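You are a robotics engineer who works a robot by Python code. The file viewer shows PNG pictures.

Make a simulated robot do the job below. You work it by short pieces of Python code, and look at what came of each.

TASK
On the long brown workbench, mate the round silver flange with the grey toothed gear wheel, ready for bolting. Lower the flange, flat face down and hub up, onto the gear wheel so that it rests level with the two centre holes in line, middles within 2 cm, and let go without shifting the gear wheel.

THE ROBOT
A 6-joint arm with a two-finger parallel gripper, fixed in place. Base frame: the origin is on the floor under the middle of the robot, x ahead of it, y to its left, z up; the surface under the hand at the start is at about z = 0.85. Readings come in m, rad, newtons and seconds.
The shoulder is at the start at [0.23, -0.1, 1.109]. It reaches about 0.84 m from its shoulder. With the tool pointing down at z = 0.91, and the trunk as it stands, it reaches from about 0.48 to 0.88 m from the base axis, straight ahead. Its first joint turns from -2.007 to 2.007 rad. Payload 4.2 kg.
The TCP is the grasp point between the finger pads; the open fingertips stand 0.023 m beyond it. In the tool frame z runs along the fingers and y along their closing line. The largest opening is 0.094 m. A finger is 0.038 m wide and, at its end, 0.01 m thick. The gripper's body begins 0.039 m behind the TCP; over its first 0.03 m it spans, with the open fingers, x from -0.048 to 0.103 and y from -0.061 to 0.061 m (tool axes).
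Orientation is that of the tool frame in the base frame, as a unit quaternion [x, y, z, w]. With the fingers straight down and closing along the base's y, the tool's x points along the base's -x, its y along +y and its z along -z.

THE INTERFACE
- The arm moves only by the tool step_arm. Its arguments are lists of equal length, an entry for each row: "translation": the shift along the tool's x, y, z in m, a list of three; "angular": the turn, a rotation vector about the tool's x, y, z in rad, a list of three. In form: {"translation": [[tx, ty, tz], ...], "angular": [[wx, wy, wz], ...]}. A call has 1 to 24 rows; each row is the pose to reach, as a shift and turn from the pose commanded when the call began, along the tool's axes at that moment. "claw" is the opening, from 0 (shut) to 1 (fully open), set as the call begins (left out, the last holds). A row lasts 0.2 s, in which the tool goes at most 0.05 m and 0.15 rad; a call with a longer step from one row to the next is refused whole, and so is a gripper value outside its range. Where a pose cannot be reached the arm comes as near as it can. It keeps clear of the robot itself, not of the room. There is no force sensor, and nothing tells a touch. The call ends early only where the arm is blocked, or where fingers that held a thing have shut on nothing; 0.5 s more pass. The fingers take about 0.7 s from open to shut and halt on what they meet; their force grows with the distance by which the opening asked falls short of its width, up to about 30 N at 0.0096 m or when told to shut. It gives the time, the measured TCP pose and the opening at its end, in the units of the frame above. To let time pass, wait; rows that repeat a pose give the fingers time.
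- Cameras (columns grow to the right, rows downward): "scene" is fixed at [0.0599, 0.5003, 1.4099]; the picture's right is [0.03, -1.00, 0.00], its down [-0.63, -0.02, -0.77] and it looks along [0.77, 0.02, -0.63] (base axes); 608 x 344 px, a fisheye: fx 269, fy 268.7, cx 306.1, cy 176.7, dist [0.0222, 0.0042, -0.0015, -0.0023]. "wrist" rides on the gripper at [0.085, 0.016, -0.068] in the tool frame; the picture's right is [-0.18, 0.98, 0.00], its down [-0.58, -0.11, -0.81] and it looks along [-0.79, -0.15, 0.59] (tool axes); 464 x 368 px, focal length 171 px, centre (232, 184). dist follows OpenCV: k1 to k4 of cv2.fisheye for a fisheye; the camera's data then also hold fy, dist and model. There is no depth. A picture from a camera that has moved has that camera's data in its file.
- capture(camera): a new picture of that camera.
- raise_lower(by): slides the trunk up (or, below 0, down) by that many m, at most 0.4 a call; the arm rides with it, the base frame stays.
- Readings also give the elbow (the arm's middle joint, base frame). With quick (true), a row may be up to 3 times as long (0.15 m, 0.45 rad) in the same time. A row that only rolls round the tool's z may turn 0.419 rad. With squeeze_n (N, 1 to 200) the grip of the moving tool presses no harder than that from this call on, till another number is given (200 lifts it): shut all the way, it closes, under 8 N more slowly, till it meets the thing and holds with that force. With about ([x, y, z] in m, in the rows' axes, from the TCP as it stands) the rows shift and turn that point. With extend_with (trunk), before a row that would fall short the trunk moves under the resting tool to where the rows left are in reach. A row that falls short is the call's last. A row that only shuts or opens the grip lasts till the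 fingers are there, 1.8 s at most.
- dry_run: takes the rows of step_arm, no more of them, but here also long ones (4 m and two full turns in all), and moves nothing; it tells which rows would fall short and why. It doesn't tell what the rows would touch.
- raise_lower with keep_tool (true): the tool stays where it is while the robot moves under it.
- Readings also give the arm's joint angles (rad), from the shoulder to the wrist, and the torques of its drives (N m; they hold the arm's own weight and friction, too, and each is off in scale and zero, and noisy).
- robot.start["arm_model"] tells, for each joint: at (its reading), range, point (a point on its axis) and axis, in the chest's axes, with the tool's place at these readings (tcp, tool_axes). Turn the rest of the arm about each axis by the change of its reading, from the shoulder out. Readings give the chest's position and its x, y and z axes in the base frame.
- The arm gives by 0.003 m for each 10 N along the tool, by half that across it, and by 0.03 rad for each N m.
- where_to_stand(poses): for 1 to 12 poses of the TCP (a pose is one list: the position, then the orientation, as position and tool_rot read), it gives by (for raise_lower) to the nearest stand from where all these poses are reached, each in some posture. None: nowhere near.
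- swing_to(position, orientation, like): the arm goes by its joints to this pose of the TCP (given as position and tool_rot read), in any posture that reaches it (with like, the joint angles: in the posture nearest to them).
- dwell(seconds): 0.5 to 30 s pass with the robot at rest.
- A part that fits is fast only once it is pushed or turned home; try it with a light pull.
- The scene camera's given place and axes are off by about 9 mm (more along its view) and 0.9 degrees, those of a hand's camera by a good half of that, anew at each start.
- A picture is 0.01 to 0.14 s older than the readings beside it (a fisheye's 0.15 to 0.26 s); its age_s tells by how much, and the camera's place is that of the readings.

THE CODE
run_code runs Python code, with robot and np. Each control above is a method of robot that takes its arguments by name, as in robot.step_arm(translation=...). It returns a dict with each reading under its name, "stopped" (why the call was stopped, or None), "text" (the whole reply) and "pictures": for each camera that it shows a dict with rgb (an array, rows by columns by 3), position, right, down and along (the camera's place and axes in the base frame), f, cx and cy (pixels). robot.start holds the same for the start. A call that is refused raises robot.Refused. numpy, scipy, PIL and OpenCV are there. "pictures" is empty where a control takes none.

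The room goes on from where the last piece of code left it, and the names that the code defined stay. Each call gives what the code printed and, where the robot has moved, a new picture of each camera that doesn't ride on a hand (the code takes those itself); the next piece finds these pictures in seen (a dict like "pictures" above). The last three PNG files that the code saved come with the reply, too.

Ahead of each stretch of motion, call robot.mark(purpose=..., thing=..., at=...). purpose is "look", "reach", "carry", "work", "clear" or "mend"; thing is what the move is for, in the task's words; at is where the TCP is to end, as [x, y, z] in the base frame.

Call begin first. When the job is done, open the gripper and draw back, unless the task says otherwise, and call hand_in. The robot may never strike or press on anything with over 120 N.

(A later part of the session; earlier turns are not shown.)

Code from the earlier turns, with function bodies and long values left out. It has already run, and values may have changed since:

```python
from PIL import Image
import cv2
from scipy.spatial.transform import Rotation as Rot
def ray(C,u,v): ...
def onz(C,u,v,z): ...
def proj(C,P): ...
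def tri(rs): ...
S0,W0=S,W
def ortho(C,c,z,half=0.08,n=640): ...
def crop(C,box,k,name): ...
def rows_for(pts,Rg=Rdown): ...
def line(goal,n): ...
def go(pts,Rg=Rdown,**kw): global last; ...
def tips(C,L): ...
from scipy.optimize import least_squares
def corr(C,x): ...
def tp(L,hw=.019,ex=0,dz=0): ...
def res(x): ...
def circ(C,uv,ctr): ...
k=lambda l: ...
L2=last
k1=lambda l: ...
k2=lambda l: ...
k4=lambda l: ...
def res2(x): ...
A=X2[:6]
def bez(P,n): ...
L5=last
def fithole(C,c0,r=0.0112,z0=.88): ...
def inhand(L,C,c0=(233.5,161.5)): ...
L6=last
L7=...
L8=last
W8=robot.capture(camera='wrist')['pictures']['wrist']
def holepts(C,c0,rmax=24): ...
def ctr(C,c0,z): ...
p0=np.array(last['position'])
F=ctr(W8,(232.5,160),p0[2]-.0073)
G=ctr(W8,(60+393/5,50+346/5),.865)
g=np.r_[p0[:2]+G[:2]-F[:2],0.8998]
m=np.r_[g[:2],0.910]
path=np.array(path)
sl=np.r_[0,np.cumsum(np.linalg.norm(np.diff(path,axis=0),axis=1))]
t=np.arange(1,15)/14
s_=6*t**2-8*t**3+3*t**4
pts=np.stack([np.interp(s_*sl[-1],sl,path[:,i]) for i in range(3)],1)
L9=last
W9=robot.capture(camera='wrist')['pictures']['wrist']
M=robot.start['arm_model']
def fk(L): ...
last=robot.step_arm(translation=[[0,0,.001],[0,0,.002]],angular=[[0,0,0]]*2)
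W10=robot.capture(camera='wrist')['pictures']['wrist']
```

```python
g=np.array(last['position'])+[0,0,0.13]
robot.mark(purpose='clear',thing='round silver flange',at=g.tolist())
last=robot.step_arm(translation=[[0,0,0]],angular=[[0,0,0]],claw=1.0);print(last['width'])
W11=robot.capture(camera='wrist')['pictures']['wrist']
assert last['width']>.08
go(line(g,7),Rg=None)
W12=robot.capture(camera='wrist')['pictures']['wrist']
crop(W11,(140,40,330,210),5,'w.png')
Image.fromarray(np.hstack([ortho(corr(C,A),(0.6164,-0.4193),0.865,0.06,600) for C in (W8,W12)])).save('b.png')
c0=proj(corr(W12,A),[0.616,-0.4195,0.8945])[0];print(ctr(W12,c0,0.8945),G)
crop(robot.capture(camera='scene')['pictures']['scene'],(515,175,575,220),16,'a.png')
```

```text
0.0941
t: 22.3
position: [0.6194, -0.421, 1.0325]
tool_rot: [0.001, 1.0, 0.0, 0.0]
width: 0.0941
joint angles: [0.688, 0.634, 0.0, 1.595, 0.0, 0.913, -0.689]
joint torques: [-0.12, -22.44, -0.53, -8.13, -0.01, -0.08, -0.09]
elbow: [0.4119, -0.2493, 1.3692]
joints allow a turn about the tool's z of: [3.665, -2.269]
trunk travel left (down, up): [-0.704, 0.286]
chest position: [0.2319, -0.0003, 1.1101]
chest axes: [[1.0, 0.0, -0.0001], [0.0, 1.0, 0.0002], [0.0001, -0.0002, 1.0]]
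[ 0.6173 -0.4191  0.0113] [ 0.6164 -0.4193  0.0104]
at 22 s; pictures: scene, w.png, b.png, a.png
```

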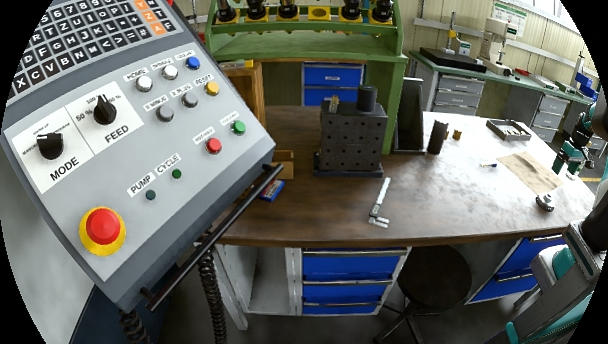

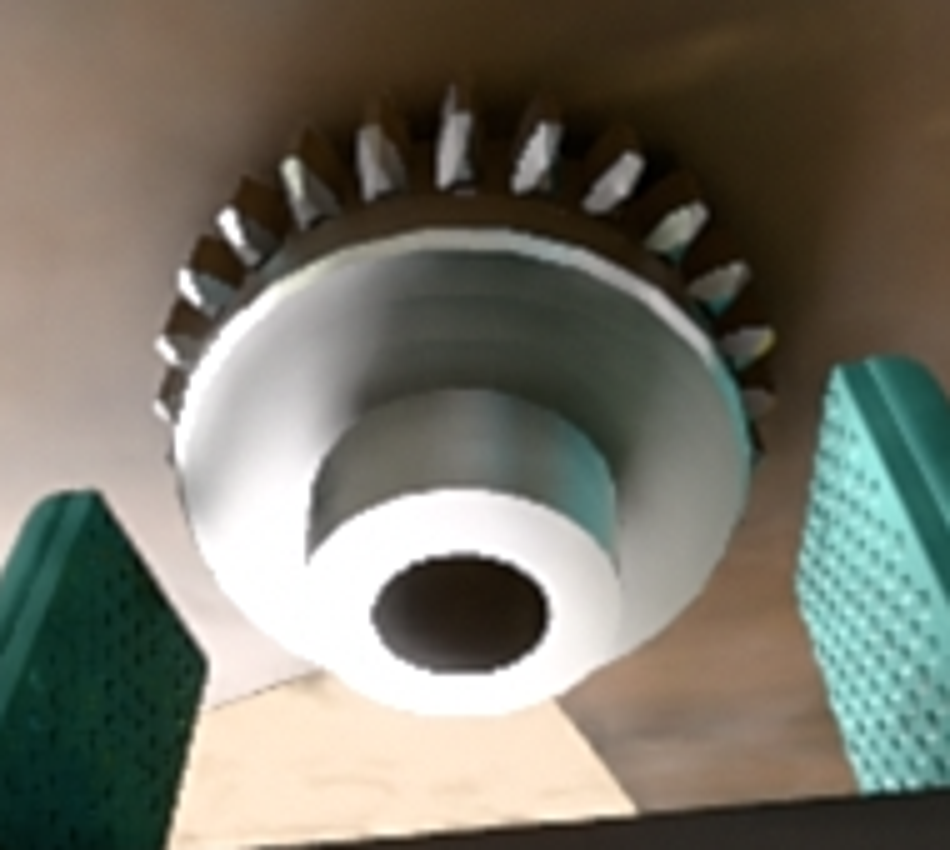

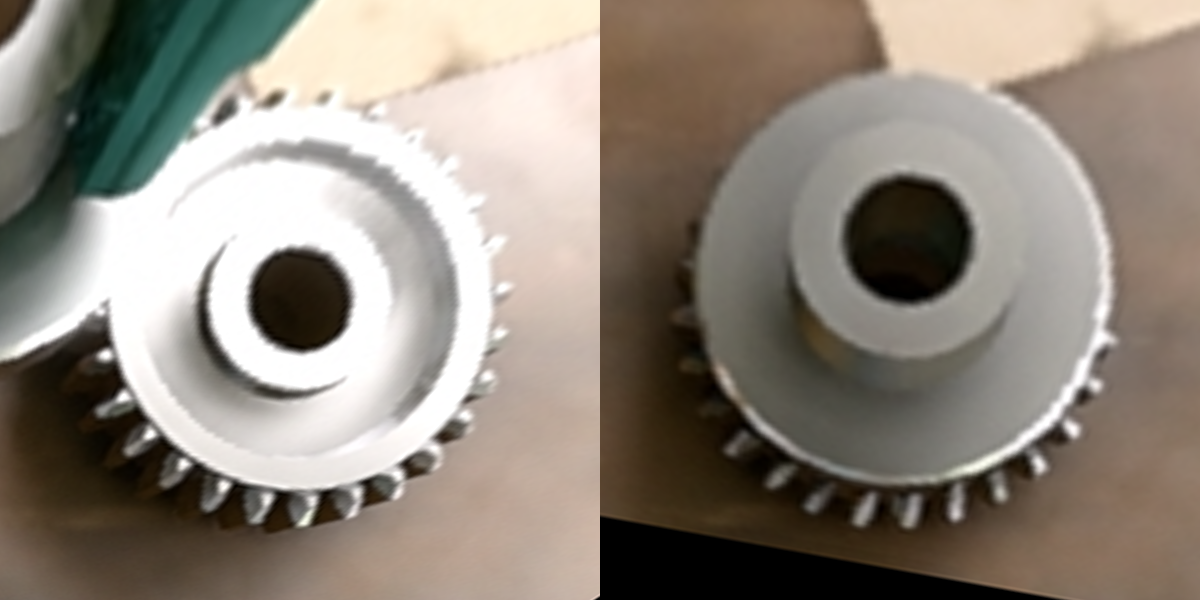

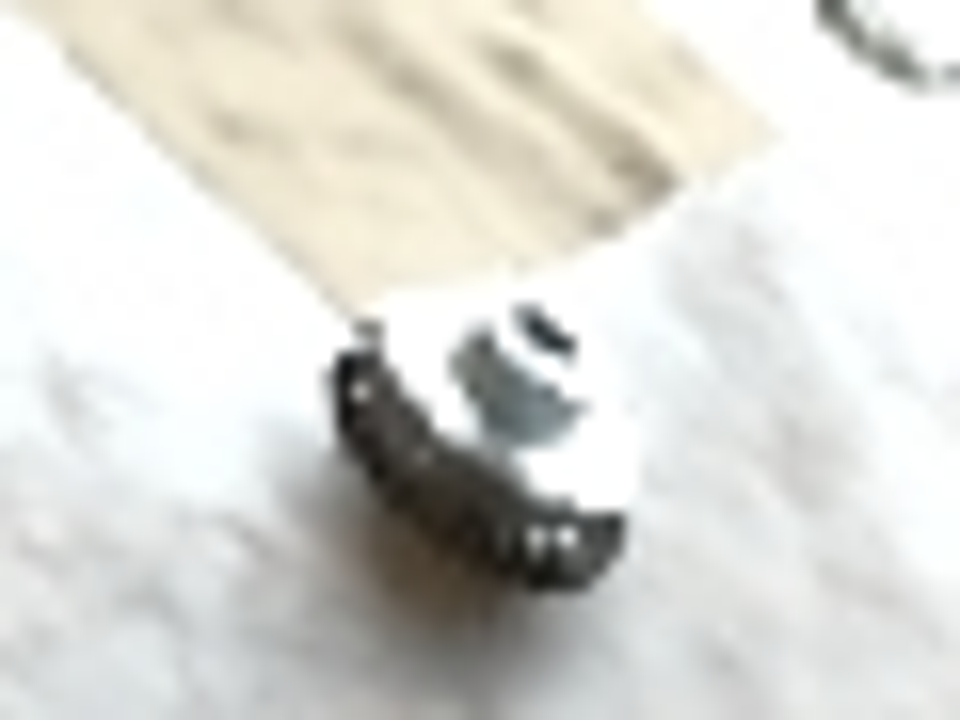

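Request:
hand_in()

```text
Handed in.
```

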